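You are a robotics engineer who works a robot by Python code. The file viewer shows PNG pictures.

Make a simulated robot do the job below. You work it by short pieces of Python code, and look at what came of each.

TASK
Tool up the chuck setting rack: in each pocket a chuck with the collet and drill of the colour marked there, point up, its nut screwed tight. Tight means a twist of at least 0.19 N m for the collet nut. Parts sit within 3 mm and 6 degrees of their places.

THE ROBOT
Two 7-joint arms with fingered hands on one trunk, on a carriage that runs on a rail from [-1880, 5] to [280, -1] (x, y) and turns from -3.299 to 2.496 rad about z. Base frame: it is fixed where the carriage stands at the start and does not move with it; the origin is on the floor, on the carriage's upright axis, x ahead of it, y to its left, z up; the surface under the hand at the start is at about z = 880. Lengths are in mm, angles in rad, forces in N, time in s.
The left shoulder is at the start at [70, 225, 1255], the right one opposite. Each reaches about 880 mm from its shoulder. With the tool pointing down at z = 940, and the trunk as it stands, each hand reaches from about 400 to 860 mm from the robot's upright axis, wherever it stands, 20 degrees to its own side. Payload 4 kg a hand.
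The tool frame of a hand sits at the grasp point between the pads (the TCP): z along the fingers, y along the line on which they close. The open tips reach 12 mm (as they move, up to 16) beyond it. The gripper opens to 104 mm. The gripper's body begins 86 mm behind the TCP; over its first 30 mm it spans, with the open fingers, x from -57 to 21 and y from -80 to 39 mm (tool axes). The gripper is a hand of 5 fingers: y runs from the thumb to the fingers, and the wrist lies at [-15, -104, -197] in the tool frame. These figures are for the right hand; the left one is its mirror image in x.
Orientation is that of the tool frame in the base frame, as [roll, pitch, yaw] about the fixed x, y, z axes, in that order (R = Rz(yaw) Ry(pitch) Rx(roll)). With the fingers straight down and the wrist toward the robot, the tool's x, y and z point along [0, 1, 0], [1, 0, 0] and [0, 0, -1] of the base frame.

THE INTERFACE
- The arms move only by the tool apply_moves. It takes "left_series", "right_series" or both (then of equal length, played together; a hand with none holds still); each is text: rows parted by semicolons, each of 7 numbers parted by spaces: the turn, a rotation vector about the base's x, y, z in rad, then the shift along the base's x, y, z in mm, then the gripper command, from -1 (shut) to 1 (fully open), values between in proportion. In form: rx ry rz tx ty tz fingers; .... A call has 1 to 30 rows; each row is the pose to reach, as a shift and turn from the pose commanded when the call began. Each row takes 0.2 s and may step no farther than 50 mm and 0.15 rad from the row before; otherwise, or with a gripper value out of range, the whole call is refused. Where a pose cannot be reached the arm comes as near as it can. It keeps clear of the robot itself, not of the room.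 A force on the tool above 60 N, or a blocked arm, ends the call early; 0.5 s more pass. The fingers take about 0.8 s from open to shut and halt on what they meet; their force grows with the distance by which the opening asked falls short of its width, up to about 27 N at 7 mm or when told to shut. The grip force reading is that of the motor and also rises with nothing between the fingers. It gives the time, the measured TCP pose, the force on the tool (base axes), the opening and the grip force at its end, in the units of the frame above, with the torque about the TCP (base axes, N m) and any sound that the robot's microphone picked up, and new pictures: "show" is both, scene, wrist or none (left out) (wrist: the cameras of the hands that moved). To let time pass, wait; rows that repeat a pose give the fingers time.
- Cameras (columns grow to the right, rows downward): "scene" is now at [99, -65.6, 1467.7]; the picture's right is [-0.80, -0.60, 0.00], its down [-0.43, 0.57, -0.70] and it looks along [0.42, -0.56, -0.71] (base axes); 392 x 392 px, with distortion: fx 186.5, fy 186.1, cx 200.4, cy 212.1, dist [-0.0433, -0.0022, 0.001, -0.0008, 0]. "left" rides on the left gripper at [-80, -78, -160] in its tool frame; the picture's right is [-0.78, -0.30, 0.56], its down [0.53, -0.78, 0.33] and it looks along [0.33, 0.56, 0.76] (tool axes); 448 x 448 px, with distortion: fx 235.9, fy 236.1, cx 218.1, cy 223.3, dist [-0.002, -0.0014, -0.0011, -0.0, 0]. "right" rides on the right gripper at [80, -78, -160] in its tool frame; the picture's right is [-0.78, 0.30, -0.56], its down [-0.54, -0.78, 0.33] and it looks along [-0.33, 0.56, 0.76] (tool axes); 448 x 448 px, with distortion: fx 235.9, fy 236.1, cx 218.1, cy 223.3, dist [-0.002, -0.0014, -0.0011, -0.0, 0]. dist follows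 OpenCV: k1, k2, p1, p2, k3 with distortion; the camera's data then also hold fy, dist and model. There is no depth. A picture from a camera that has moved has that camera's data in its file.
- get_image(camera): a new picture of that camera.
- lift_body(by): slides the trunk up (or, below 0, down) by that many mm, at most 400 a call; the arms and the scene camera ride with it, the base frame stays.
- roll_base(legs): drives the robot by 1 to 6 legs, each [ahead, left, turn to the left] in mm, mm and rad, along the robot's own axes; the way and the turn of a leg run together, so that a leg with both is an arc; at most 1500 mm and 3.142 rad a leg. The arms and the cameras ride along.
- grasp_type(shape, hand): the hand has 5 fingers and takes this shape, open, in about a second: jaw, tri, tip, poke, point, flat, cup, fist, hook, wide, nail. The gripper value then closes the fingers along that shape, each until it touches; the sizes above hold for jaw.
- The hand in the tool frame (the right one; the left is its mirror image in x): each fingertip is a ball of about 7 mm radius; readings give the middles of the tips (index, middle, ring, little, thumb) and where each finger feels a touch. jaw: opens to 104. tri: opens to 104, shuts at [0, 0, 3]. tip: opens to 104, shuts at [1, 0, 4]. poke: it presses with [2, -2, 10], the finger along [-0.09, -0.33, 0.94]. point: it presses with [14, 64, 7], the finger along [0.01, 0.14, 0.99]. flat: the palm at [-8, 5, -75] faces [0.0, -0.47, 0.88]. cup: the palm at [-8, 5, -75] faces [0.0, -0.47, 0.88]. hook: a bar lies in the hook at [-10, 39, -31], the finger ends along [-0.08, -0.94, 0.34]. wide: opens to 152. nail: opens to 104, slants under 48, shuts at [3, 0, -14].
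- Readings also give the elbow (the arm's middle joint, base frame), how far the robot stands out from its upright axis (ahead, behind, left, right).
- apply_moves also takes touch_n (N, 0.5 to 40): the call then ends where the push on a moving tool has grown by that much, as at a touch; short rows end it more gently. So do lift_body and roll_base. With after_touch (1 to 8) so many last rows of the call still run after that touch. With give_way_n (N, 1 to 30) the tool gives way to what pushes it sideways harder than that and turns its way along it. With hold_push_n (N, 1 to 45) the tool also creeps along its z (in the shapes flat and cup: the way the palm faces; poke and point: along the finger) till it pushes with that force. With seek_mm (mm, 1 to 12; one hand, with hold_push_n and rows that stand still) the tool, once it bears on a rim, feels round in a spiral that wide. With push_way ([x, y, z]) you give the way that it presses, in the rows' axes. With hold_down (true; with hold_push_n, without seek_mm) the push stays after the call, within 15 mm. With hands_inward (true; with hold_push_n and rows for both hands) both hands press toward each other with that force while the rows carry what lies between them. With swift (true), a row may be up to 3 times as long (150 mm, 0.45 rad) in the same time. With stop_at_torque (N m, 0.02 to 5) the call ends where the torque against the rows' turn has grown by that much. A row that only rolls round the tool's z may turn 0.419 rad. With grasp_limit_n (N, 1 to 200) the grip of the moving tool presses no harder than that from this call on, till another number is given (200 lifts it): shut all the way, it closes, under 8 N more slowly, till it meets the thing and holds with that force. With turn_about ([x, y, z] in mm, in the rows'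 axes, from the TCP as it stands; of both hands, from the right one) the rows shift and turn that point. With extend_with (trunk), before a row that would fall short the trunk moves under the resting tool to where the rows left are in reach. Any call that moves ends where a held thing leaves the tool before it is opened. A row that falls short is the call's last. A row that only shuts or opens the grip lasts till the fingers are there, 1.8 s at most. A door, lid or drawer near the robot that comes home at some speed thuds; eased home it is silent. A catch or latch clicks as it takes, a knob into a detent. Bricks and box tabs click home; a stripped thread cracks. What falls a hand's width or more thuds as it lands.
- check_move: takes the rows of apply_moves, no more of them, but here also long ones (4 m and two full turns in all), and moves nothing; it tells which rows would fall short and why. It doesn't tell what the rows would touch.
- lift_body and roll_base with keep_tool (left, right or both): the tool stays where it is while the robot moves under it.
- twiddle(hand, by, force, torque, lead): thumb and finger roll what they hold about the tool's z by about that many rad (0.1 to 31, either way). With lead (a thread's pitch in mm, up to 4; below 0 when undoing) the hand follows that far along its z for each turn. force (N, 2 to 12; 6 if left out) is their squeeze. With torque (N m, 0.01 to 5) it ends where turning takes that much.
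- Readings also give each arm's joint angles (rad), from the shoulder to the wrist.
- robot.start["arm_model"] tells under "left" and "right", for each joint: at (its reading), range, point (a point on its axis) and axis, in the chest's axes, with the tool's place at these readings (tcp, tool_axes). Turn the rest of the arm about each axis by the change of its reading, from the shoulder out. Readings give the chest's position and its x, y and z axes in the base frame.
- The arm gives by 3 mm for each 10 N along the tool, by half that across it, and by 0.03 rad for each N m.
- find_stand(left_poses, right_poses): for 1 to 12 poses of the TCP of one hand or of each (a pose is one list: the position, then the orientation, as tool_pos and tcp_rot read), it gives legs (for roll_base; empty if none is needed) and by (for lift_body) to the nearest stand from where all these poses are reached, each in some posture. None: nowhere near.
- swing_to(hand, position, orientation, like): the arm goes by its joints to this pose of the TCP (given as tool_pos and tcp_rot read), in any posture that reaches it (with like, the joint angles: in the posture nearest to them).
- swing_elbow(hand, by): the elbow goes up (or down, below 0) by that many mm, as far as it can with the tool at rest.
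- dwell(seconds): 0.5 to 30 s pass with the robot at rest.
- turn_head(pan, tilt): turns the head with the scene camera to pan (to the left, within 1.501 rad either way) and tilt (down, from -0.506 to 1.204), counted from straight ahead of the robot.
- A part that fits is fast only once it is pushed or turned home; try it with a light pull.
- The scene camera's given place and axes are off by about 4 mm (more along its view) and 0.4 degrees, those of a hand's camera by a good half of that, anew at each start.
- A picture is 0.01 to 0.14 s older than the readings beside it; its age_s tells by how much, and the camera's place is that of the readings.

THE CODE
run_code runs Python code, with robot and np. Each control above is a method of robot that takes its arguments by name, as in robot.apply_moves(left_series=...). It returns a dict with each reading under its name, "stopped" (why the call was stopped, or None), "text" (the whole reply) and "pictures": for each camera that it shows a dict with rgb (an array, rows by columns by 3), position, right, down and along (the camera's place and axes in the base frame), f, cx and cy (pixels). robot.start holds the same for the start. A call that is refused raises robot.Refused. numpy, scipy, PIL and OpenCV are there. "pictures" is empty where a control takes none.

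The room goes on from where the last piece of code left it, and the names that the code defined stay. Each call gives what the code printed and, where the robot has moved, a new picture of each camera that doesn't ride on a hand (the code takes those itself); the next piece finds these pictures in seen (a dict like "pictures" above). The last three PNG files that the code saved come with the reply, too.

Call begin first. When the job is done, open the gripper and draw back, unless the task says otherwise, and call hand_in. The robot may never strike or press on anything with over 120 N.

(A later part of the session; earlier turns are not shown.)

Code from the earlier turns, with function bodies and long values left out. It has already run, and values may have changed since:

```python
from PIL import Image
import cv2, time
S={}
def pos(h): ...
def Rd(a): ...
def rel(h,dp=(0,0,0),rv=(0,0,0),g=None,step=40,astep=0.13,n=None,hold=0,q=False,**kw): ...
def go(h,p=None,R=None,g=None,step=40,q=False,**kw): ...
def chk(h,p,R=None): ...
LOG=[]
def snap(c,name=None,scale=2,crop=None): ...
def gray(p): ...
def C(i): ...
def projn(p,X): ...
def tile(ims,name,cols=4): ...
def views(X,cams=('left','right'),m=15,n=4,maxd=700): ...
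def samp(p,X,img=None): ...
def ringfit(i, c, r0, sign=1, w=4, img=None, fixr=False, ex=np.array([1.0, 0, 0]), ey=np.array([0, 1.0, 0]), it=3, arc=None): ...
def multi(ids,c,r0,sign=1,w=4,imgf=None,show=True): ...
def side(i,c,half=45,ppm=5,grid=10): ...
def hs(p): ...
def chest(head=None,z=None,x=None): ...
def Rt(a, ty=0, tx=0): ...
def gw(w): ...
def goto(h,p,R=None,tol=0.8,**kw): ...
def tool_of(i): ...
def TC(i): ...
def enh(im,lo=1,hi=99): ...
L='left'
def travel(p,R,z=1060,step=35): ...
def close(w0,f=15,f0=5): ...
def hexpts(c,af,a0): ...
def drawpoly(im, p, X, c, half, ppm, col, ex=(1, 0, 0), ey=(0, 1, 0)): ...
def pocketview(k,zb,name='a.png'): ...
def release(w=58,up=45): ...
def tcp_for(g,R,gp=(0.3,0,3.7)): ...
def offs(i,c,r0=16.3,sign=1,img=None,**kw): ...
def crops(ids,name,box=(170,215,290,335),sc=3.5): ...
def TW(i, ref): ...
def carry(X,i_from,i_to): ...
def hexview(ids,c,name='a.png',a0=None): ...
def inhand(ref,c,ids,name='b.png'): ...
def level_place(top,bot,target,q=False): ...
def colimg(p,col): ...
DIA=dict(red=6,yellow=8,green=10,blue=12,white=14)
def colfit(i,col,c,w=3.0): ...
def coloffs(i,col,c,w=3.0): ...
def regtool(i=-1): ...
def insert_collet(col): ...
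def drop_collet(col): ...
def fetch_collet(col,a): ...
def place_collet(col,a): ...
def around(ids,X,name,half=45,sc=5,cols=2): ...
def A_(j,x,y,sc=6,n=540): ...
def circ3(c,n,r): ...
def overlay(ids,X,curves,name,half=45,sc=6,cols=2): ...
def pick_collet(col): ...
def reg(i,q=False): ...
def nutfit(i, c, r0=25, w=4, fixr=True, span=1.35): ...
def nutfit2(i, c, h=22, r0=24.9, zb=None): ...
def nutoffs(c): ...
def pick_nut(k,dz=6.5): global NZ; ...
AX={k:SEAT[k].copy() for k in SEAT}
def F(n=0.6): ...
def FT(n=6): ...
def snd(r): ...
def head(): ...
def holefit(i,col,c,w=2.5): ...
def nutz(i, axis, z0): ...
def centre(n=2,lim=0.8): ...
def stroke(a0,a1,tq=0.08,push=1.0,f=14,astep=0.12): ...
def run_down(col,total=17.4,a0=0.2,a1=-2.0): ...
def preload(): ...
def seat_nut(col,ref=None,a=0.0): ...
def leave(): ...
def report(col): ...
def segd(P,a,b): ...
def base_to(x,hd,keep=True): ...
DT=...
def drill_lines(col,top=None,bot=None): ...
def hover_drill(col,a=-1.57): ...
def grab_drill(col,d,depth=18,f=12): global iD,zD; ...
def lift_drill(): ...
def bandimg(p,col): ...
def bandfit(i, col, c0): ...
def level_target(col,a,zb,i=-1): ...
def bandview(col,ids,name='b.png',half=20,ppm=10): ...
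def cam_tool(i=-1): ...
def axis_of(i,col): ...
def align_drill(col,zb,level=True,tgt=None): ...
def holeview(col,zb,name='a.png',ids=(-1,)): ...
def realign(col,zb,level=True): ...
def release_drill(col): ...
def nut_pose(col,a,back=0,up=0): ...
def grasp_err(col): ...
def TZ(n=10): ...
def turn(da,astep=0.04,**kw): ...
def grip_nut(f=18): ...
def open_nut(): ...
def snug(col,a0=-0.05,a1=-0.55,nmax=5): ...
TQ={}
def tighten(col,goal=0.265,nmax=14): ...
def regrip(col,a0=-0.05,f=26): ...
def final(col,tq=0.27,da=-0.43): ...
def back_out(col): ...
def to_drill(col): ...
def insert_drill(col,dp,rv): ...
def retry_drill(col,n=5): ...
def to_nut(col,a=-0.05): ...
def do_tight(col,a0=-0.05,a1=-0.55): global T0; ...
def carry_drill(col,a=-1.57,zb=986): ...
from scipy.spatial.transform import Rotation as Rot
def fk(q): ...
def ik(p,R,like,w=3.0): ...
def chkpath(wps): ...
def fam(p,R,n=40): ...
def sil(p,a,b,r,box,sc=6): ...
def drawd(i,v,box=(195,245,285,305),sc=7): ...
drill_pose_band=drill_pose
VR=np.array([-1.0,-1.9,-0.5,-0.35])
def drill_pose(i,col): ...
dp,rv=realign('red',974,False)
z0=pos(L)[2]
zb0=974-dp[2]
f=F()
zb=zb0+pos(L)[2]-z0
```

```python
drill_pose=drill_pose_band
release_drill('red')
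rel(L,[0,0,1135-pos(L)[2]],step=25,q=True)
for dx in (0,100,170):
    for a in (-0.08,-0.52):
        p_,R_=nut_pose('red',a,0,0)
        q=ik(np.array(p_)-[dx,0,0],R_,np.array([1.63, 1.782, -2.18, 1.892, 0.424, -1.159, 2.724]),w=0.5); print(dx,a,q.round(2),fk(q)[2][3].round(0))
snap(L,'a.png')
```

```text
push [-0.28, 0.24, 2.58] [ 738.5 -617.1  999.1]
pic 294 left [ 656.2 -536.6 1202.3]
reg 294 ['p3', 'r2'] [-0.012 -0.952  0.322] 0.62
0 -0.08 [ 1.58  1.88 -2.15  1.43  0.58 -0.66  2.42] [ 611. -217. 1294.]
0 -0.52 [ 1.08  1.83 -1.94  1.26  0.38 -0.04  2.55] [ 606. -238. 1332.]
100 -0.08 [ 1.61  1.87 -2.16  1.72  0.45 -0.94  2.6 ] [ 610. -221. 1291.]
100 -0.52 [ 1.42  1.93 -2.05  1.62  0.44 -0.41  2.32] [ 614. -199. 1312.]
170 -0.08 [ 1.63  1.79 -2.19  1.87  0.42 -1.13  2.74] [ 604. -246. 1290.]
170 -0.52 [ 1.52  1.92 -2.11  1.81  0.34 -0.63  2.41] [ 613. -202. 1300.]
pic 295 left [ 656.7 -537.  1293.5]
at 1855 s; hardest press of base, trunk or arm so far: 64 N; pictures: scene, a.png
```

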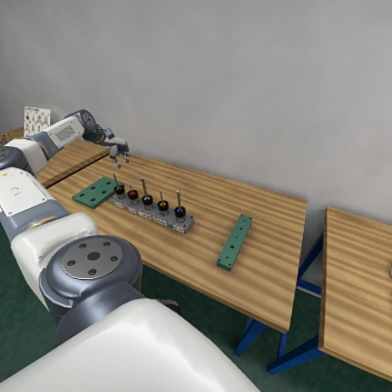

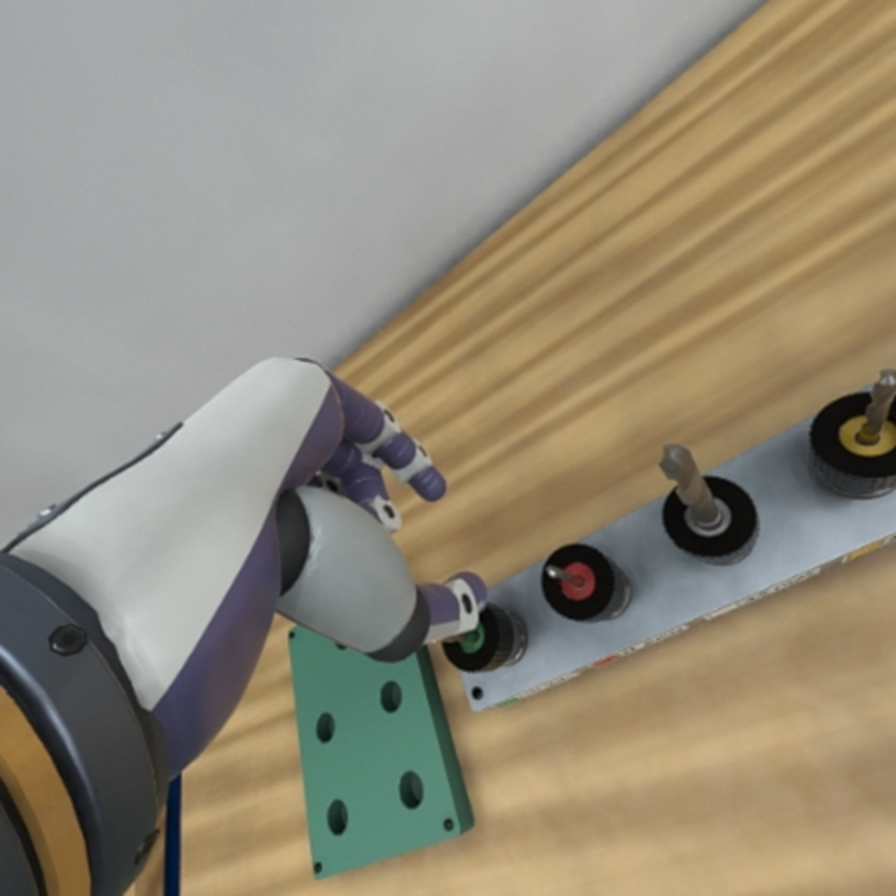

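```python
print(pos('right'),S['stands out'])
base_to(230,-2.0)
assert S['stopped'] is None
snap(L); reg(-1)
to_nut('red',-0.08)
print(S['left_elbow'],S['chest position'])
```

```text
[-350.8 -182.8 1356.6] [1024.0, 280.0, 902.0, 2055.0]
None [230.0, -0.1, 1305.3] -1.9995093916724365 [ 737.7 -616.6 1135.4] [738.3, -189.8, 1360.8] [-221.4 -182.9 1357.4]
pic 296 left [ 656.6 -537.  1291.7]
reg 296 ['p2', 'p3', 'p4', 'r2'] [-0.575 -0.16   0.118] 0.61
[746.5, -150.7, 1276.6] [1.635, 2.077, -2.082, 1.997, 0.415, -1.087, 2.513]
pic 297 left [ 666.1 -532.  1170.6]
reg 297 ['p1', 'p2', 'p4', 'r2'] [-0.14   1.297  0.112] 2.31
axis (array([ 737.56 , -617.926,  974.6  ]), np.float64(25.52), 0.15, 61) err [ -3.637 -60.93  -26.336]
pic 298 left [ 662.1 -559.4 1147.6]
axis (array([ 738.049, -618.452,  974.6  ]), np.float64(25.54), 0.2, 60) err [ -0.048 -33.314  -2.867]
[left] t=1873.7 pos=[740.1, -617.0, 965.6] rot=[-3.138, 0.575, 1.493] F=[0.2, -0.5, 0.1] T=[-0.01, -0.01, -0.02] w=62.5 gf=0.0 stop=None {}
pic 299 left [ 662.7 -591.6 1144.6]
axis (array([ 738.415, -617.763,  974.6  ]), np.float64(25.32), 0.2, 42) err [-0.035  0.306 -0.352]
[1.669, 1.864, -2.164, 1.798, 0.457, -1.045, 2.59]
[737.3, -220.7, 1276.5] [230.0, -1.3, 1295.3]
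at 1874 s; hardest press of base, trunk or arm so far: 64 N; pictures: scene, b.png, a.png
```

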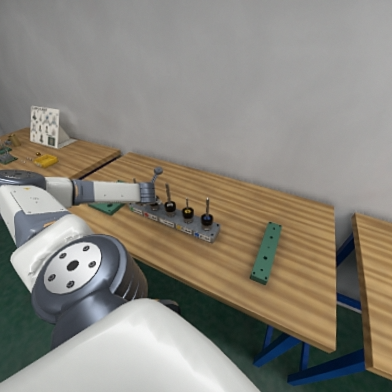

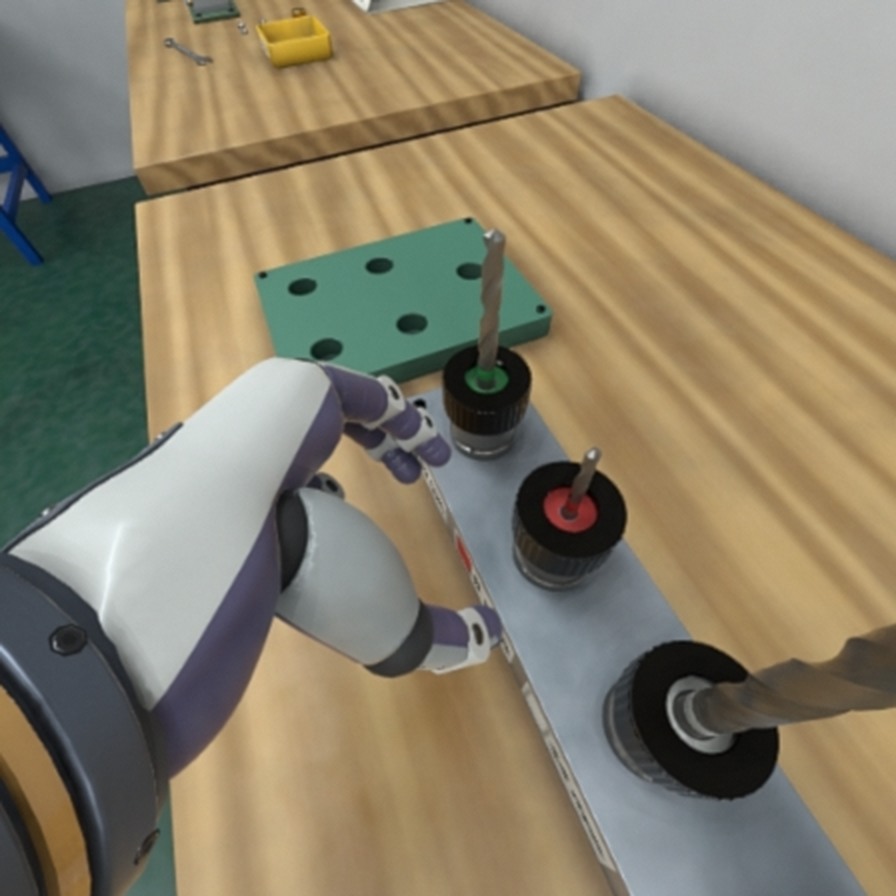

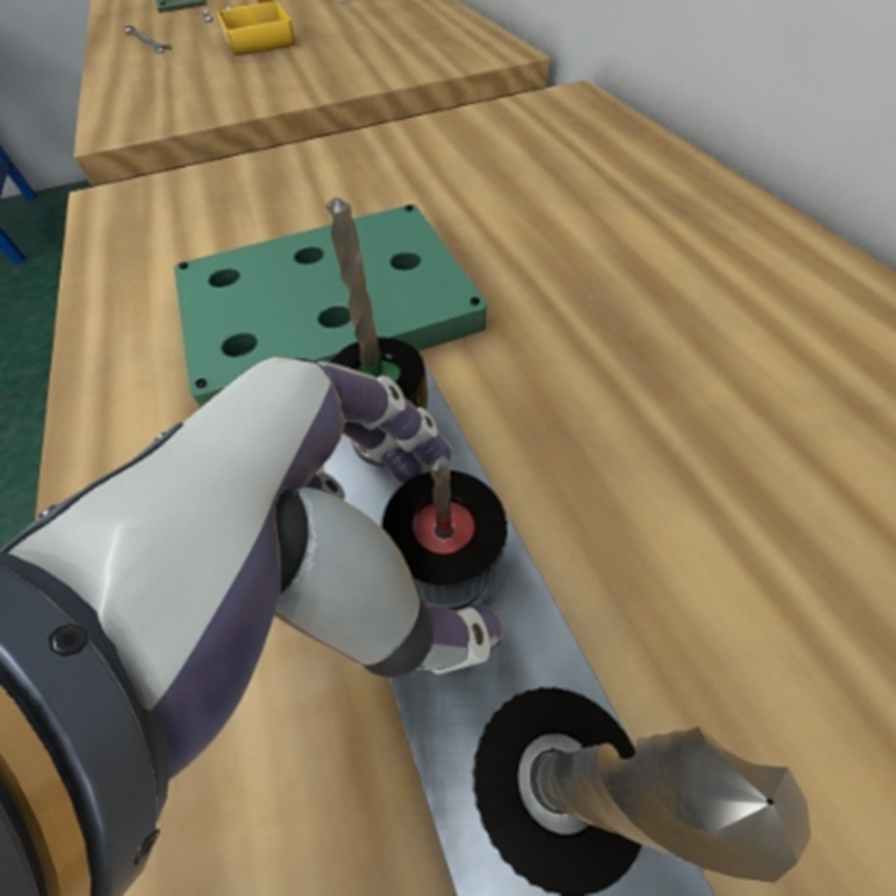

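```python
T0,_=TZ(12); print('zero',round(T0,3))
snug('red',-0.08,-0.52)
snap(L,'b.png')
regrip('red',-0.08)
r,t=final('red',da=-0.43); TQ['red']=t; print(S['left_joint angles'])
snap(L); crops([-2,-1],'a.png',(160,190,290,330),4.5)
```

```text
zero 0.001
grip 40.4 [[-7.6, 23.3, 2.1], [8.6, 24.1, 3.1], None, None, [-0.2, -24.5, 3.0]] [ 0.31 -0.93 -0.13]
red None [] a -0.513 turned 17.83 torque 0.031 [-1.6 -2.2  0.4]
pic 300 left [ 661.9 -591.3 1143.9]
axis (array([ 738.761, -617.928,  974.6  ]), np.float64(25.27), 0.19, 41) err [ 0.211  0.582 -1.003]
grip 40.4 [[-8.1, 23.0, 2.2], [8.1, 24.0, 4.2], None, None, [0.2, -23.7, 1.6]] [-0.49  0.08 -0.14]
red None [] a -0.521 turned 18.27 torque 0.056 [-3.4  0.2  0.4]
pic 301 left [ 662.  -591.4 1143.6]
axis (array([ 738.518, -618.078,  974.6  ]), np.float64(25.25), 0.17, 42) err [-0.087  0.654 -0.877]
grip 39.9 [[-7.7, 21.3, 2.6], [8.7, 23.3, 4.1], None, None, [0.9, -26.1, 2.8]] [-0.09 -1.05 -0.14]
red None [] a -0.517 turned 18.7 torque 0.043 [-2.5 -0.4 -0.4]
pic 302 left [ 661.9 -590.4 1143.8]
axis (array([ 738.348, -617.818,  974.6  ]), np.float64(25.26), 0.21, 44) err [-0.068 -0.005 -0.121]
grip 41.6 [[-7.6, 23.9, 3.1], [7.8, 23.2, 3.5], None, None, [-0.4, -25.2, 3.4]] [0.51 0.02 0.32]
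red stopped in row 4 (left hand): the torque grew by the amount asked; the commanded pose is now the measured one [] a -0.167 turned 18.79 torque 0.086 [ 0.   0.5 -0. ]
pic 303 left [ 665.6 -586.  1143.7]
pic 304 left [ 661.8 -591.8 1143.2]
axis (array([ 738.343, -617.874,  974.6  ]), np.float64(25.25), 0.2, 41) err [ 0.023 -0.213  0.297]
grip 37.5 [[-8.6, 23.0, 2.9], [7.8, 23.2, 4.9], None, None, [1.7, -25.0, 1.6]] [-0.14  0.16  0.32]
before 0.084 [-0.2 -0.1 -0. ]
red stopped in row 23 (left hand): the torque grew by the amount asked; the commanded pose is now the measured one [] turned by 0.296 end reading 0.2 held 0.158 [-0.4  0.7 -0. ] [[-8.0, 22.8, 3.4], [8.7, 23.2, 4.9], None, None, [0.2, -26.3, 2.6]] 25.9
[1.545, 1.941, -2.079, 1.768, 0.443, -0.714, 2.375]
pic 305 left [ 673.5 -571.1 1144.2]
at 1951 s; hardest press of base, trunk or arm so far: 64 N; pictures: scene, b.png, a.png
```

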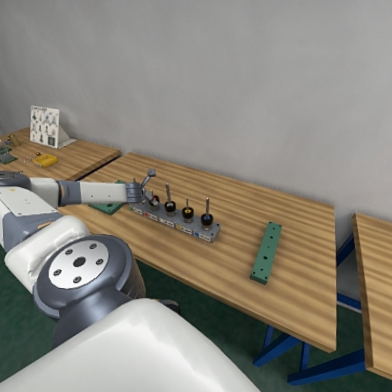

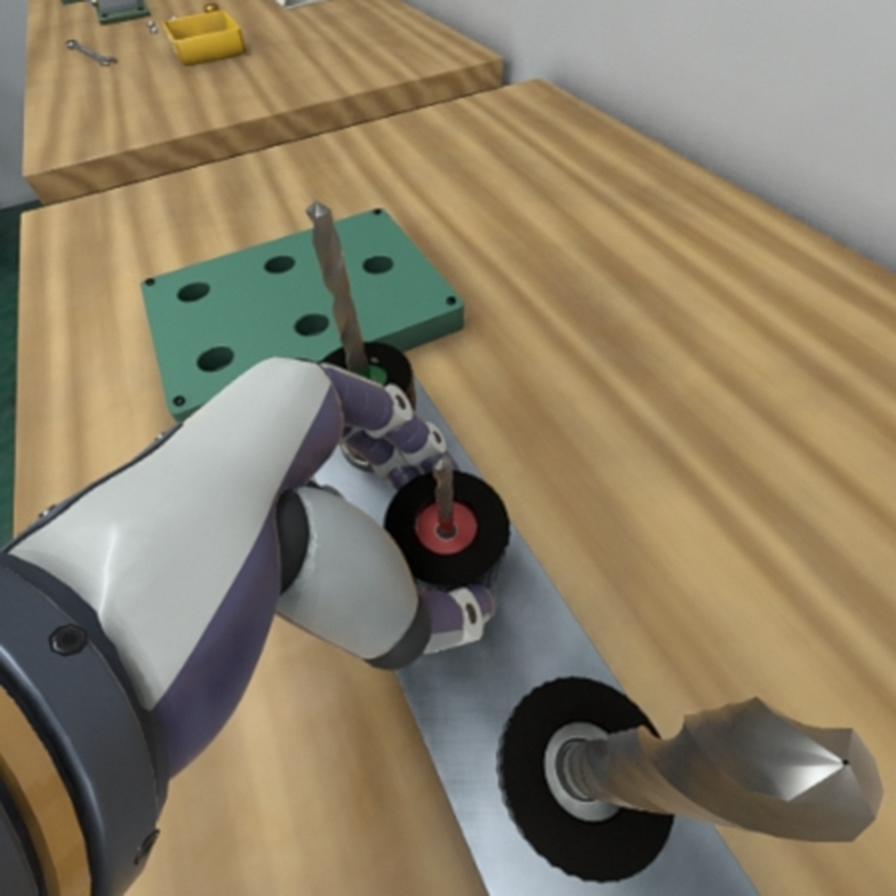

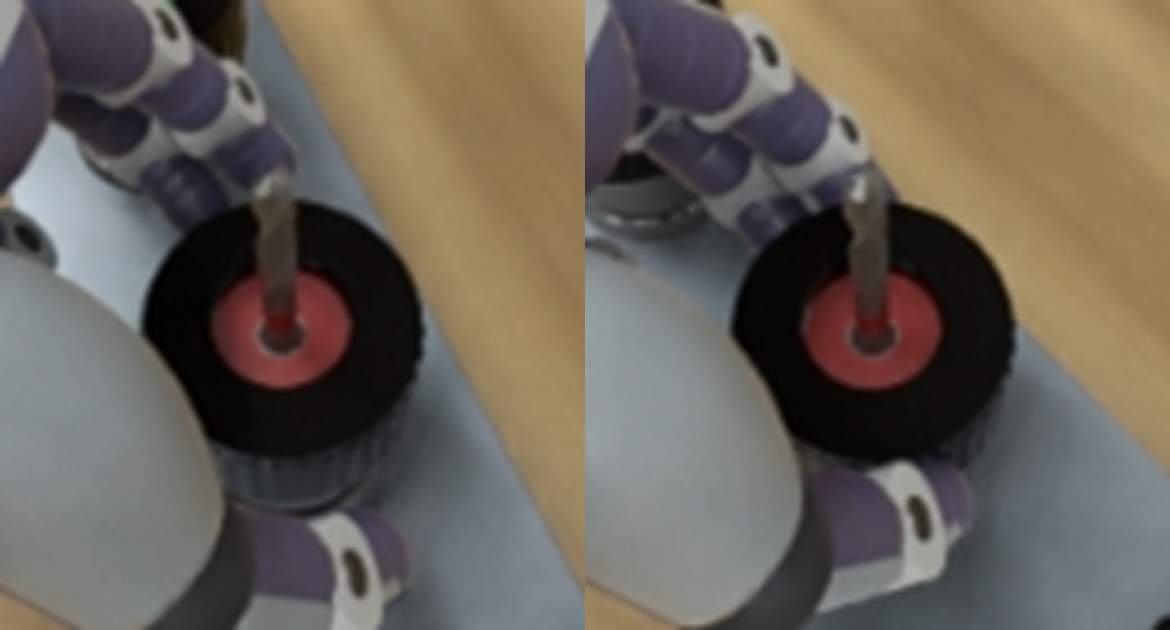

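```python
regrip('red',-0.08)
r,t=final('red',da=-0.43); TQ['red']=t; print(S['left_joint angles'])
snap(L); crops([-2,-1],'a.png',(160,190,290,330),4.5)
```

```text
pic 306 left [ 663.2 -589.6 1143.6]
axis (array([ 738.321, -617.515,  974.6  ]), np.float64(25.2), 0.16, 41) err [-0.699 -0.948  0.115]
grip 38.5 [[-8.0, 24.0, 3.0], [7.9, 24.5, 4.4], None, None, [-0.1, -25.2, 2.9]] [-0.45 -0.22  0.03]
before -0.015 [-0.5  0.1 -0.3]
red stopped in row 9 (left hand): the torque grew by the amount asked; the commanded pose is now the measured one [] turned by 0.104 end reading 0.25 held 0.314 [-0.3 -1.2  0.8] [[-7.4, 23.5, 2.2], [9.1, 23.0, 3.8], None, None, [0.5, -25.2, 3.4]] 25.9
[1.566, 1.887, -2.093, 1.796, 0.443, -0.925, 2.534]
pic 307 left [ 665.4 -584.3 1143.5]
at 1968 s; hardest press of base, trunk or arm so far: 64 N; pictures: scene, a.png
```

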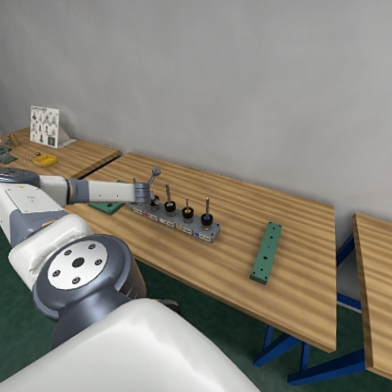

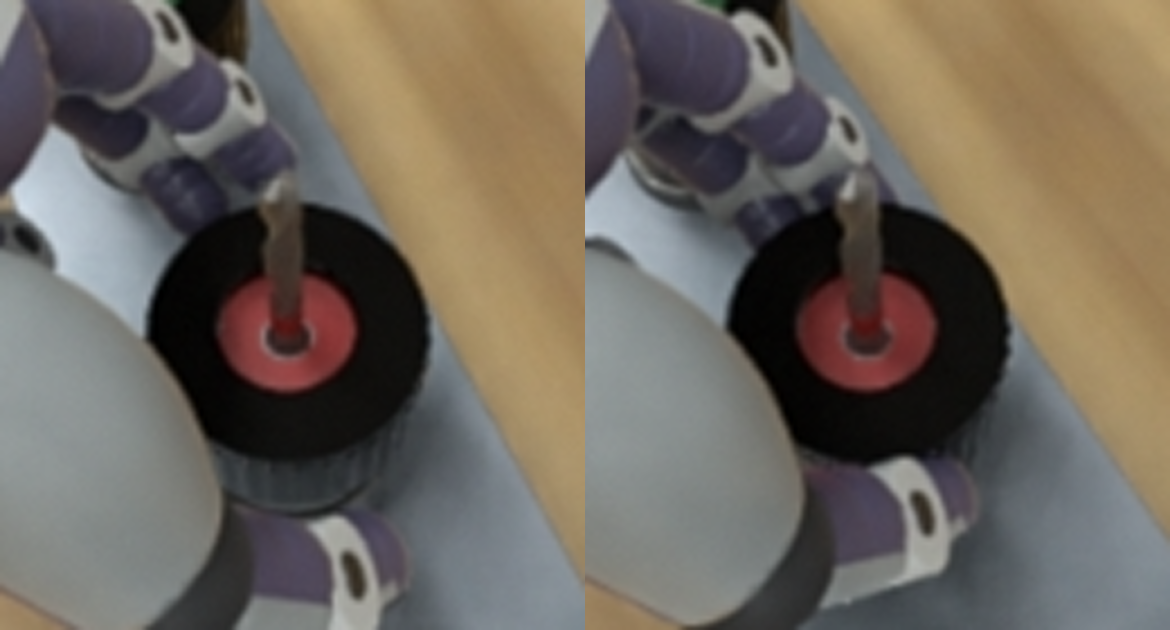

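```python
back_out('red'); print(pos(L),S['left_elbow'],TQ)
rel(L,[0,0,1135-pos(L)[2]],step=25,q=True)
# camera pose looking at the rack from the front
def cam_dir(R): return R.apply([0.33,0.56,0.76])
for a in (-1.2,-1.57,-0.9):
    for ty in (0,0.3,0.58):
        R=Rt(a,ty); print(a,ty,cam_dir(R).round(2),R.apply([-80,-78,-160]).round(0))
snap(L,'a.png')
```

```text
[ 761.5 -506.5 1066.5] [736.0, -72.9, 1326.9] {'white': np.float64(0.27538192713587273), 'blue': np.float64(0.2835150549122018), 'green': np.float64(0.3262473945588865), 'yellow': np.float64(0.2778787440759811), 'red': np.float64(0.31430034894876596)}
-1.2 0 [ 0.51 -0.4  -0.76] [-103.   44.  160.]
-1.2 0.3 [ 0.71 -0.33 -0.63] [-144.   28.  129.]
-1.2 0.58 [ 0.85 -0.27 -0.45] [-172.   17.   90.]
-1.57 0 [ 0.33 -0.56 -0.76] [-80.  78. 160.]
-1.57 0.3 [ 0.54 -0.56 -0.63] [-124.   78.  129.]
-1.57 0.58 [ 0.69 -0.56 -0.45] [-155.   78.   90.]
-0.9 0 [ 0.61 -0.23 -0.76] [-111.   11.  160.]
-0.9 0.3 [ 0.77 -0.1  -0.63] [-145.  -16.  129.]
-0.9 0.58 [ 0.89 -0.01 -0.45] [-170.  -35.   90.]
pic 308 left [ 686.3 -476.  1311.6]
at 1975 s; hardest press of base, trunk or arm so far: 64 N; pictures: scene, a.png
```

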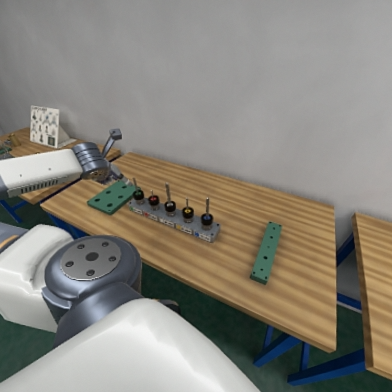

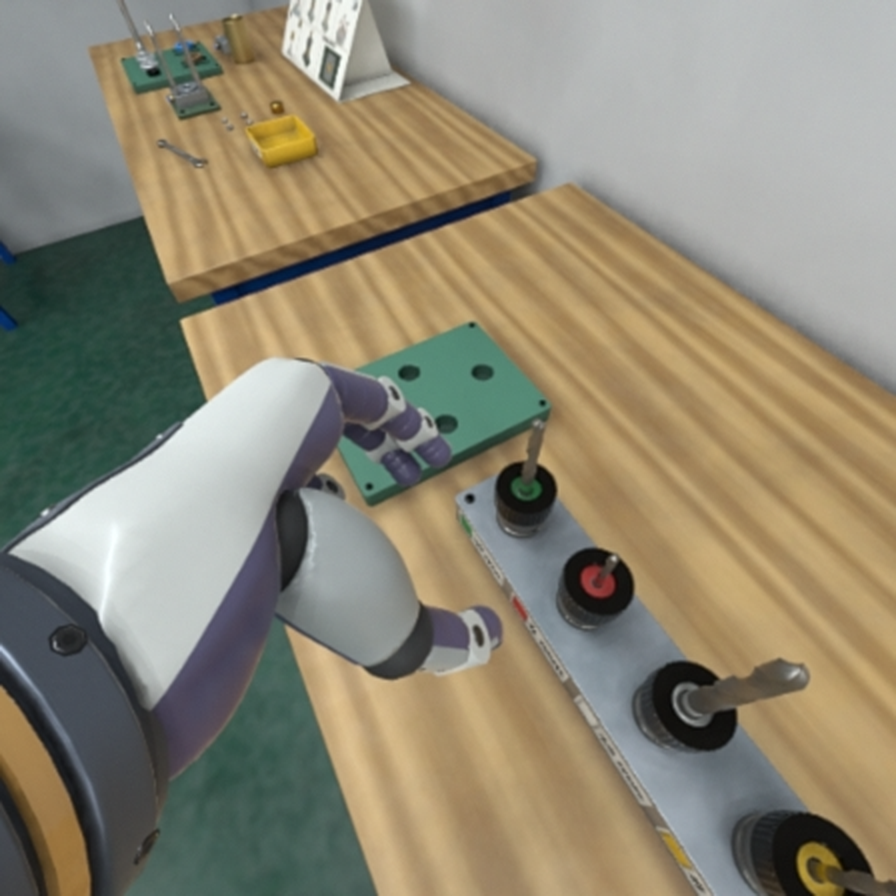

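```python
Rv=Rot.from_rotvec([-0.45,0,0])*Rd(-1.75)
print(cam_dir(Rv).round(2),Rv.apply([0,0,1]).round(2),Rv.apply([-80,-78,-160]).round(0),Rv.apply([15,-104,-197]).round(0))
tp=[840,-490,1060]
print(chkpath([([800,-490,1135],Rd(-1.2)),(tp,Rv)]))
```

```text
[ 0.22 -0.88 -0.42] [-0.   -0.43 -0.9 ] [-65. 152. 104.] [ 33. 175. 134.]
every row is in reach
at 1975 s; hardest press of base, trunk or arm so far: 64 N; pictures: scene
```

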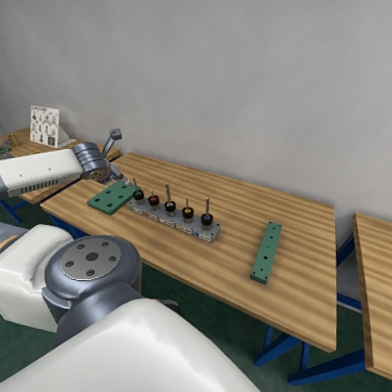

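```python
r=go(L,[800,-480,1135],Rd(-1.2),step=30,q=True); assert r['stopped'] is None
r=go(L,[860,-480,1030],Rv,step=25,q=True); assert r['stopped'] is None
print(S['left_elbow'],S['left_joint angles']); snap(L,'a.png')
t=chk(L,[660,-480,1030],Rv); print(t[:80])
if t.startswith('every'):
    r=go(L,[660,-480,1030],Rv,step=25,q=True); print(r['stopped'],S['left_elbow']); snap(L,'b.png')
```

```text
[708.0, -42.1, 1172.0] [2.028, 2.485, -1.824, 1.443, 2.1, -0.801, -1.15]
pic 309 left [ 791.5 -328.9 1133.6]
every row is in reach
left fingertips at the last pose, as now bent (base frame)
None [720.8, -28.2, 1327.9]
pic 310 left [ 596.9 -329.6 1134.1]
at 1981 s; hardest press of base, trunk or arm so far: 64 N; pictures: scene, a.png, b.png
```

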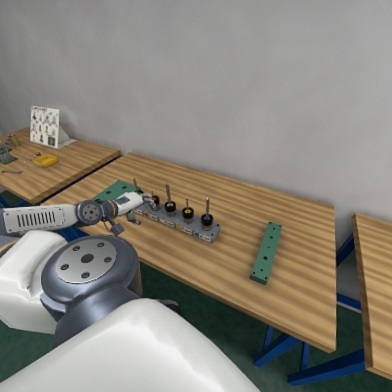

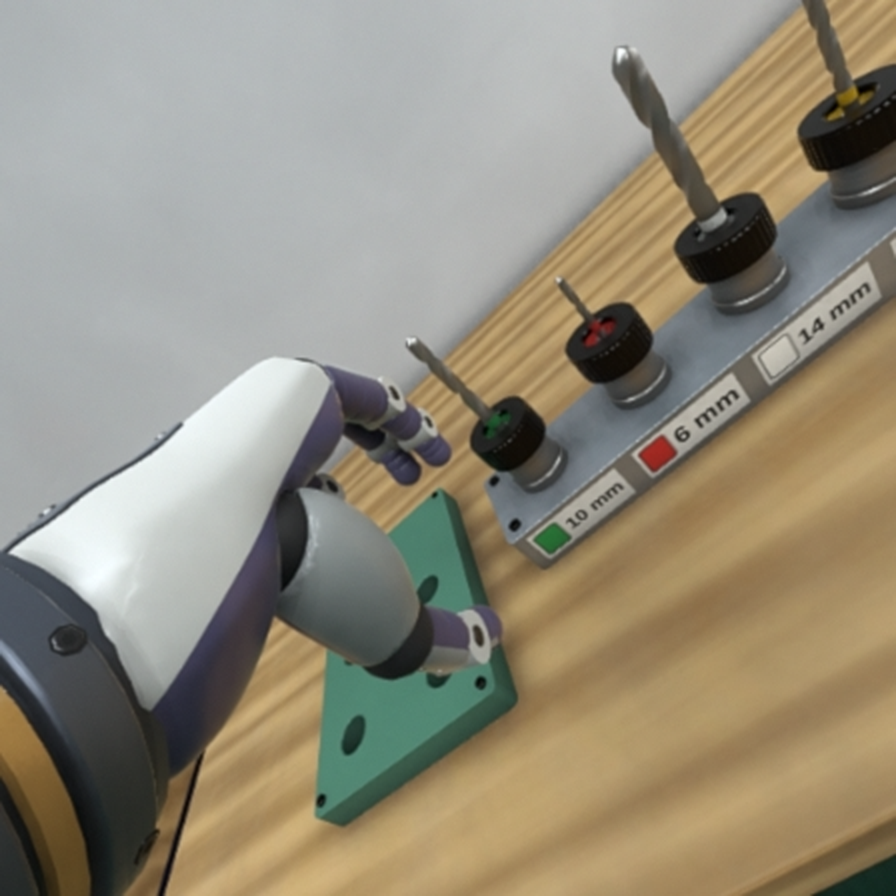

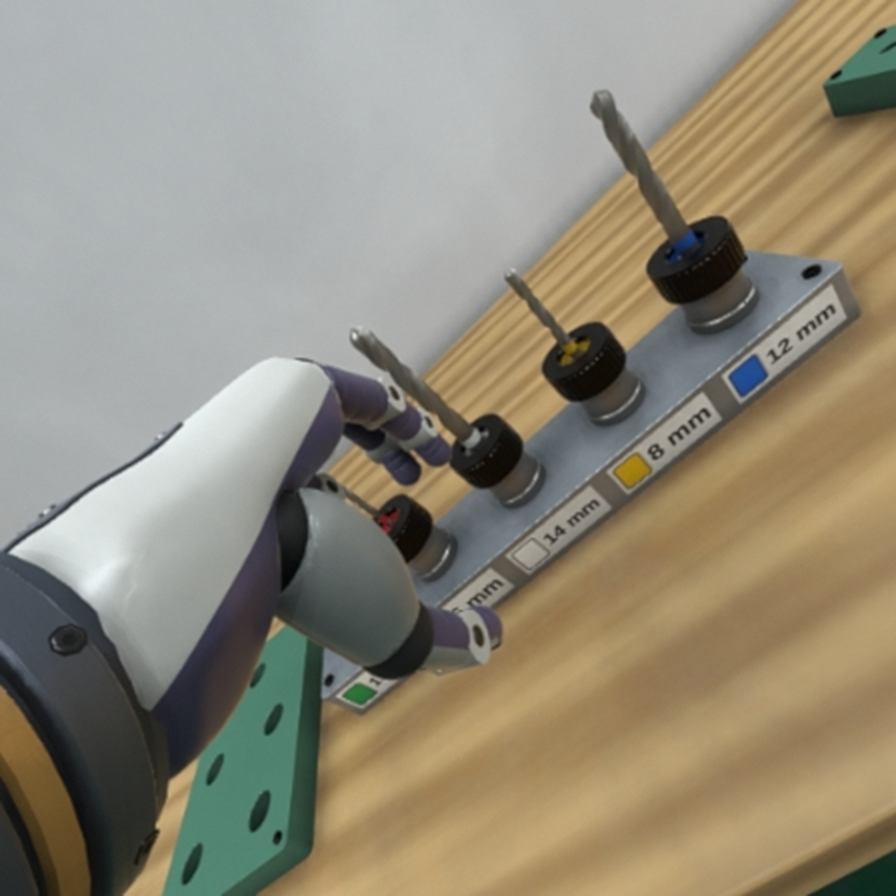

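```python
for i in (309,310):
    try: reg(i)
    except Exception as e: print('reg',e)
def view(i,col,sc=5):
    p=C(i); x,y=AX[col][:2]; ztip=DT[col][2]+46.5
    # upright virtual view on the plane through the axis, facing the camera
    d=np.array(p['position'])[:2]-[x,y]; d/=np.linalg.norm(d); u=np.array([-d[1],d[0],0.])
    W,H=70,190; uu,zz=np.meshgrid((np.arange(W*sc)-W*sc/2)/sc,1095-np.arange(H*sc)/sc)
    P=np.array([x,y,0])+uu[...,None]*u+zz[...,None]*np.array([0,0,1.])
    uv=projn(p,P.reshape(-1,3)).reshape(H*sc,W*sc,2).astype(np.float32)
    im=cv2.remap(np.asarray(LOG[i]['rgb']).astype(np.uint8),uv[...,0],uv[...,1],cv2.INTER_CUBIC)
    c=np.array(p['position']); nrm=np.r_[d,0]
    def draw(X):
        t=((np.array([x,y,0])-c)@nrm)/((X-c)@nrm); Y=c+(X-c)*t[:,None]
        q=np.c_[((Y-[x,y,0])@u)*sc+W*sc/2,(1095-Y[:,2])*sc]
        cv2.polylines(im,[np.round(q*16).astype(np.int32)],False,(255,0,255),1,cv2.LINE_AA,4)
    zv=np.array([0,0,1.])
    draw(circ3(np.array([x,y,974.3]),zv,25)); draw(np.array([[x,y,975],[x,y,ztip]])); draw(circ3(np.array([x,y,979.]),zv,DIA[col]/2)); draw(circ3(np.array([x,y,920.]),zv,20))
    return im
ims=[view(309,'green',4),view(309,'red',4),view(309,'white',4),view(310,'yellow',4),view(310,'blue',4)]
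Image.fromarray(np.hstack(ims)).save('a.png')
```

```text
reg 309 ['p1', 'p3', 'p4', 'r1', 'r2'] [-0.122 -0.253 -0.211] 1.14
reg 310 ['p3', 'r2', 'r4', 's3'] [-0.742 -0.212  0.032] 0.82
at 1981 s; hardest press of base, trunk or arm so far: 64 N; pictures: a.png
```

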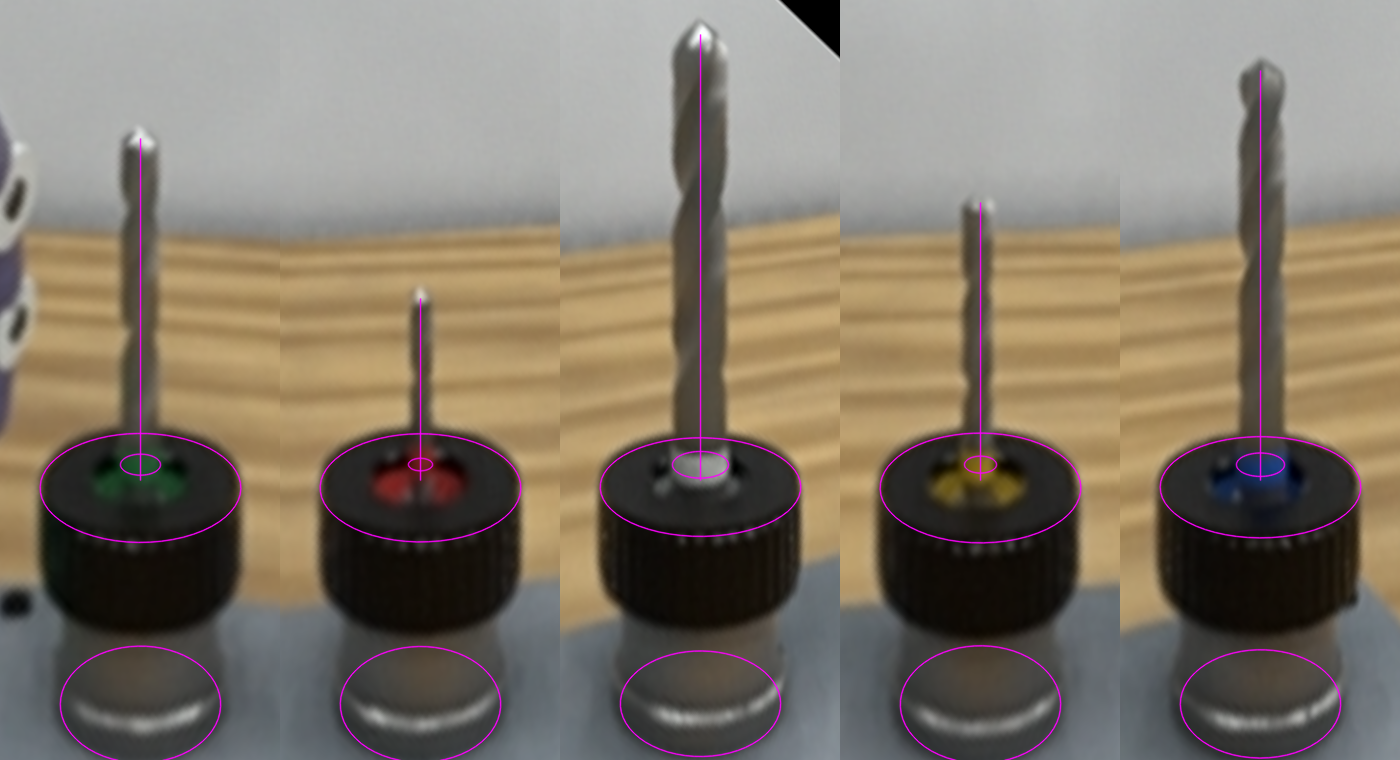

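```python
tp=[780,-420,1130]
t=chk(L,tp,Rd(-1.5)); print(t[:120])
assert t.startswith('every')
r=go(L,tp,Rd(-1.5),step=25,q=True); rel(L,g=1,hold=2)
print(r['stopped'],pos(L),S['left_elbow'],pos('right'),S['right_grip_width'],S['left_touch'] if 'left_touch' in r else None)
snap(L,'a.png')
```

```text
every row is in reach
left fingertips at the last pose, as now bent (base frame): [[775.0, -459.0, 1125.0], [792.0, -459
[left] t=1983.9 pos=[779.5, -421.5, 1128.9] rot=[3.139, -0.005, 0.075] F=[0.6, -0.4, -0.3] T=[-0.02, -0.02, -0.01] w=100.6 gf=0.0 stop=None {}
None [ 779.5 -421.5 1128.9] [689.4, -25.7, 1428.6] [-222.3 -183.6 1356.5] 103.7 None
pic 311 left [ 693.9 -348.6 1285.9]
at 1984 s; hardest press of base, trunk or arm so far: 64 N; pictures: scene, a.png
```

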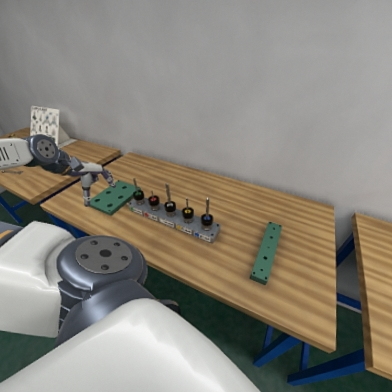

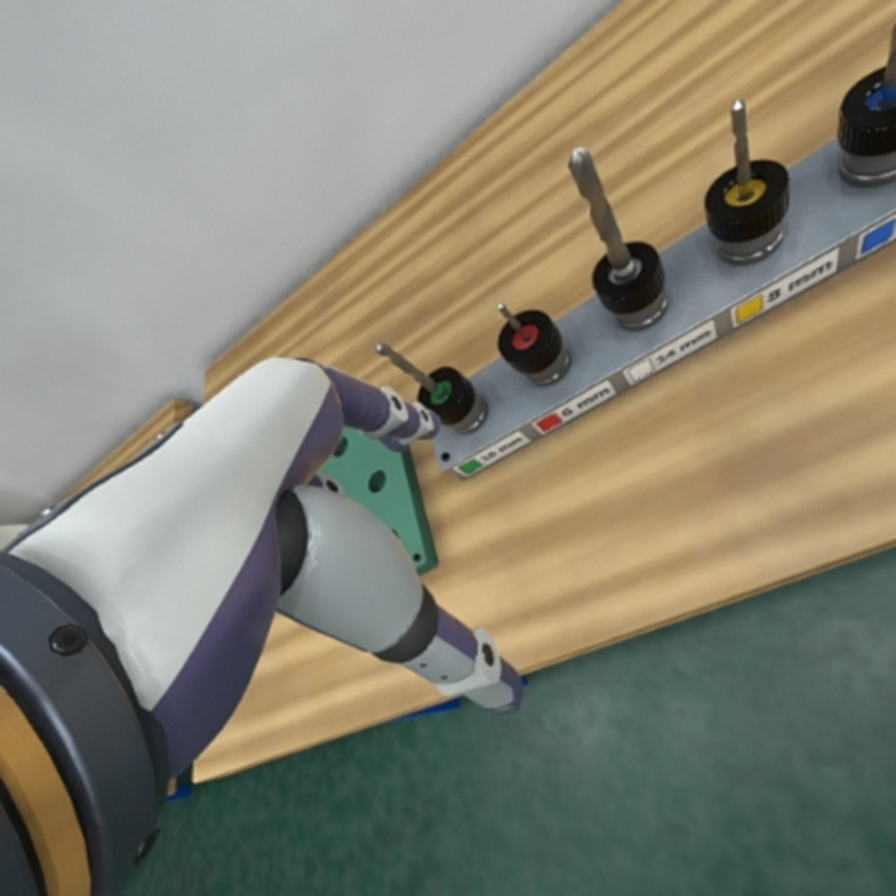

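Request:
hand_in()

```text
Handed in.
```

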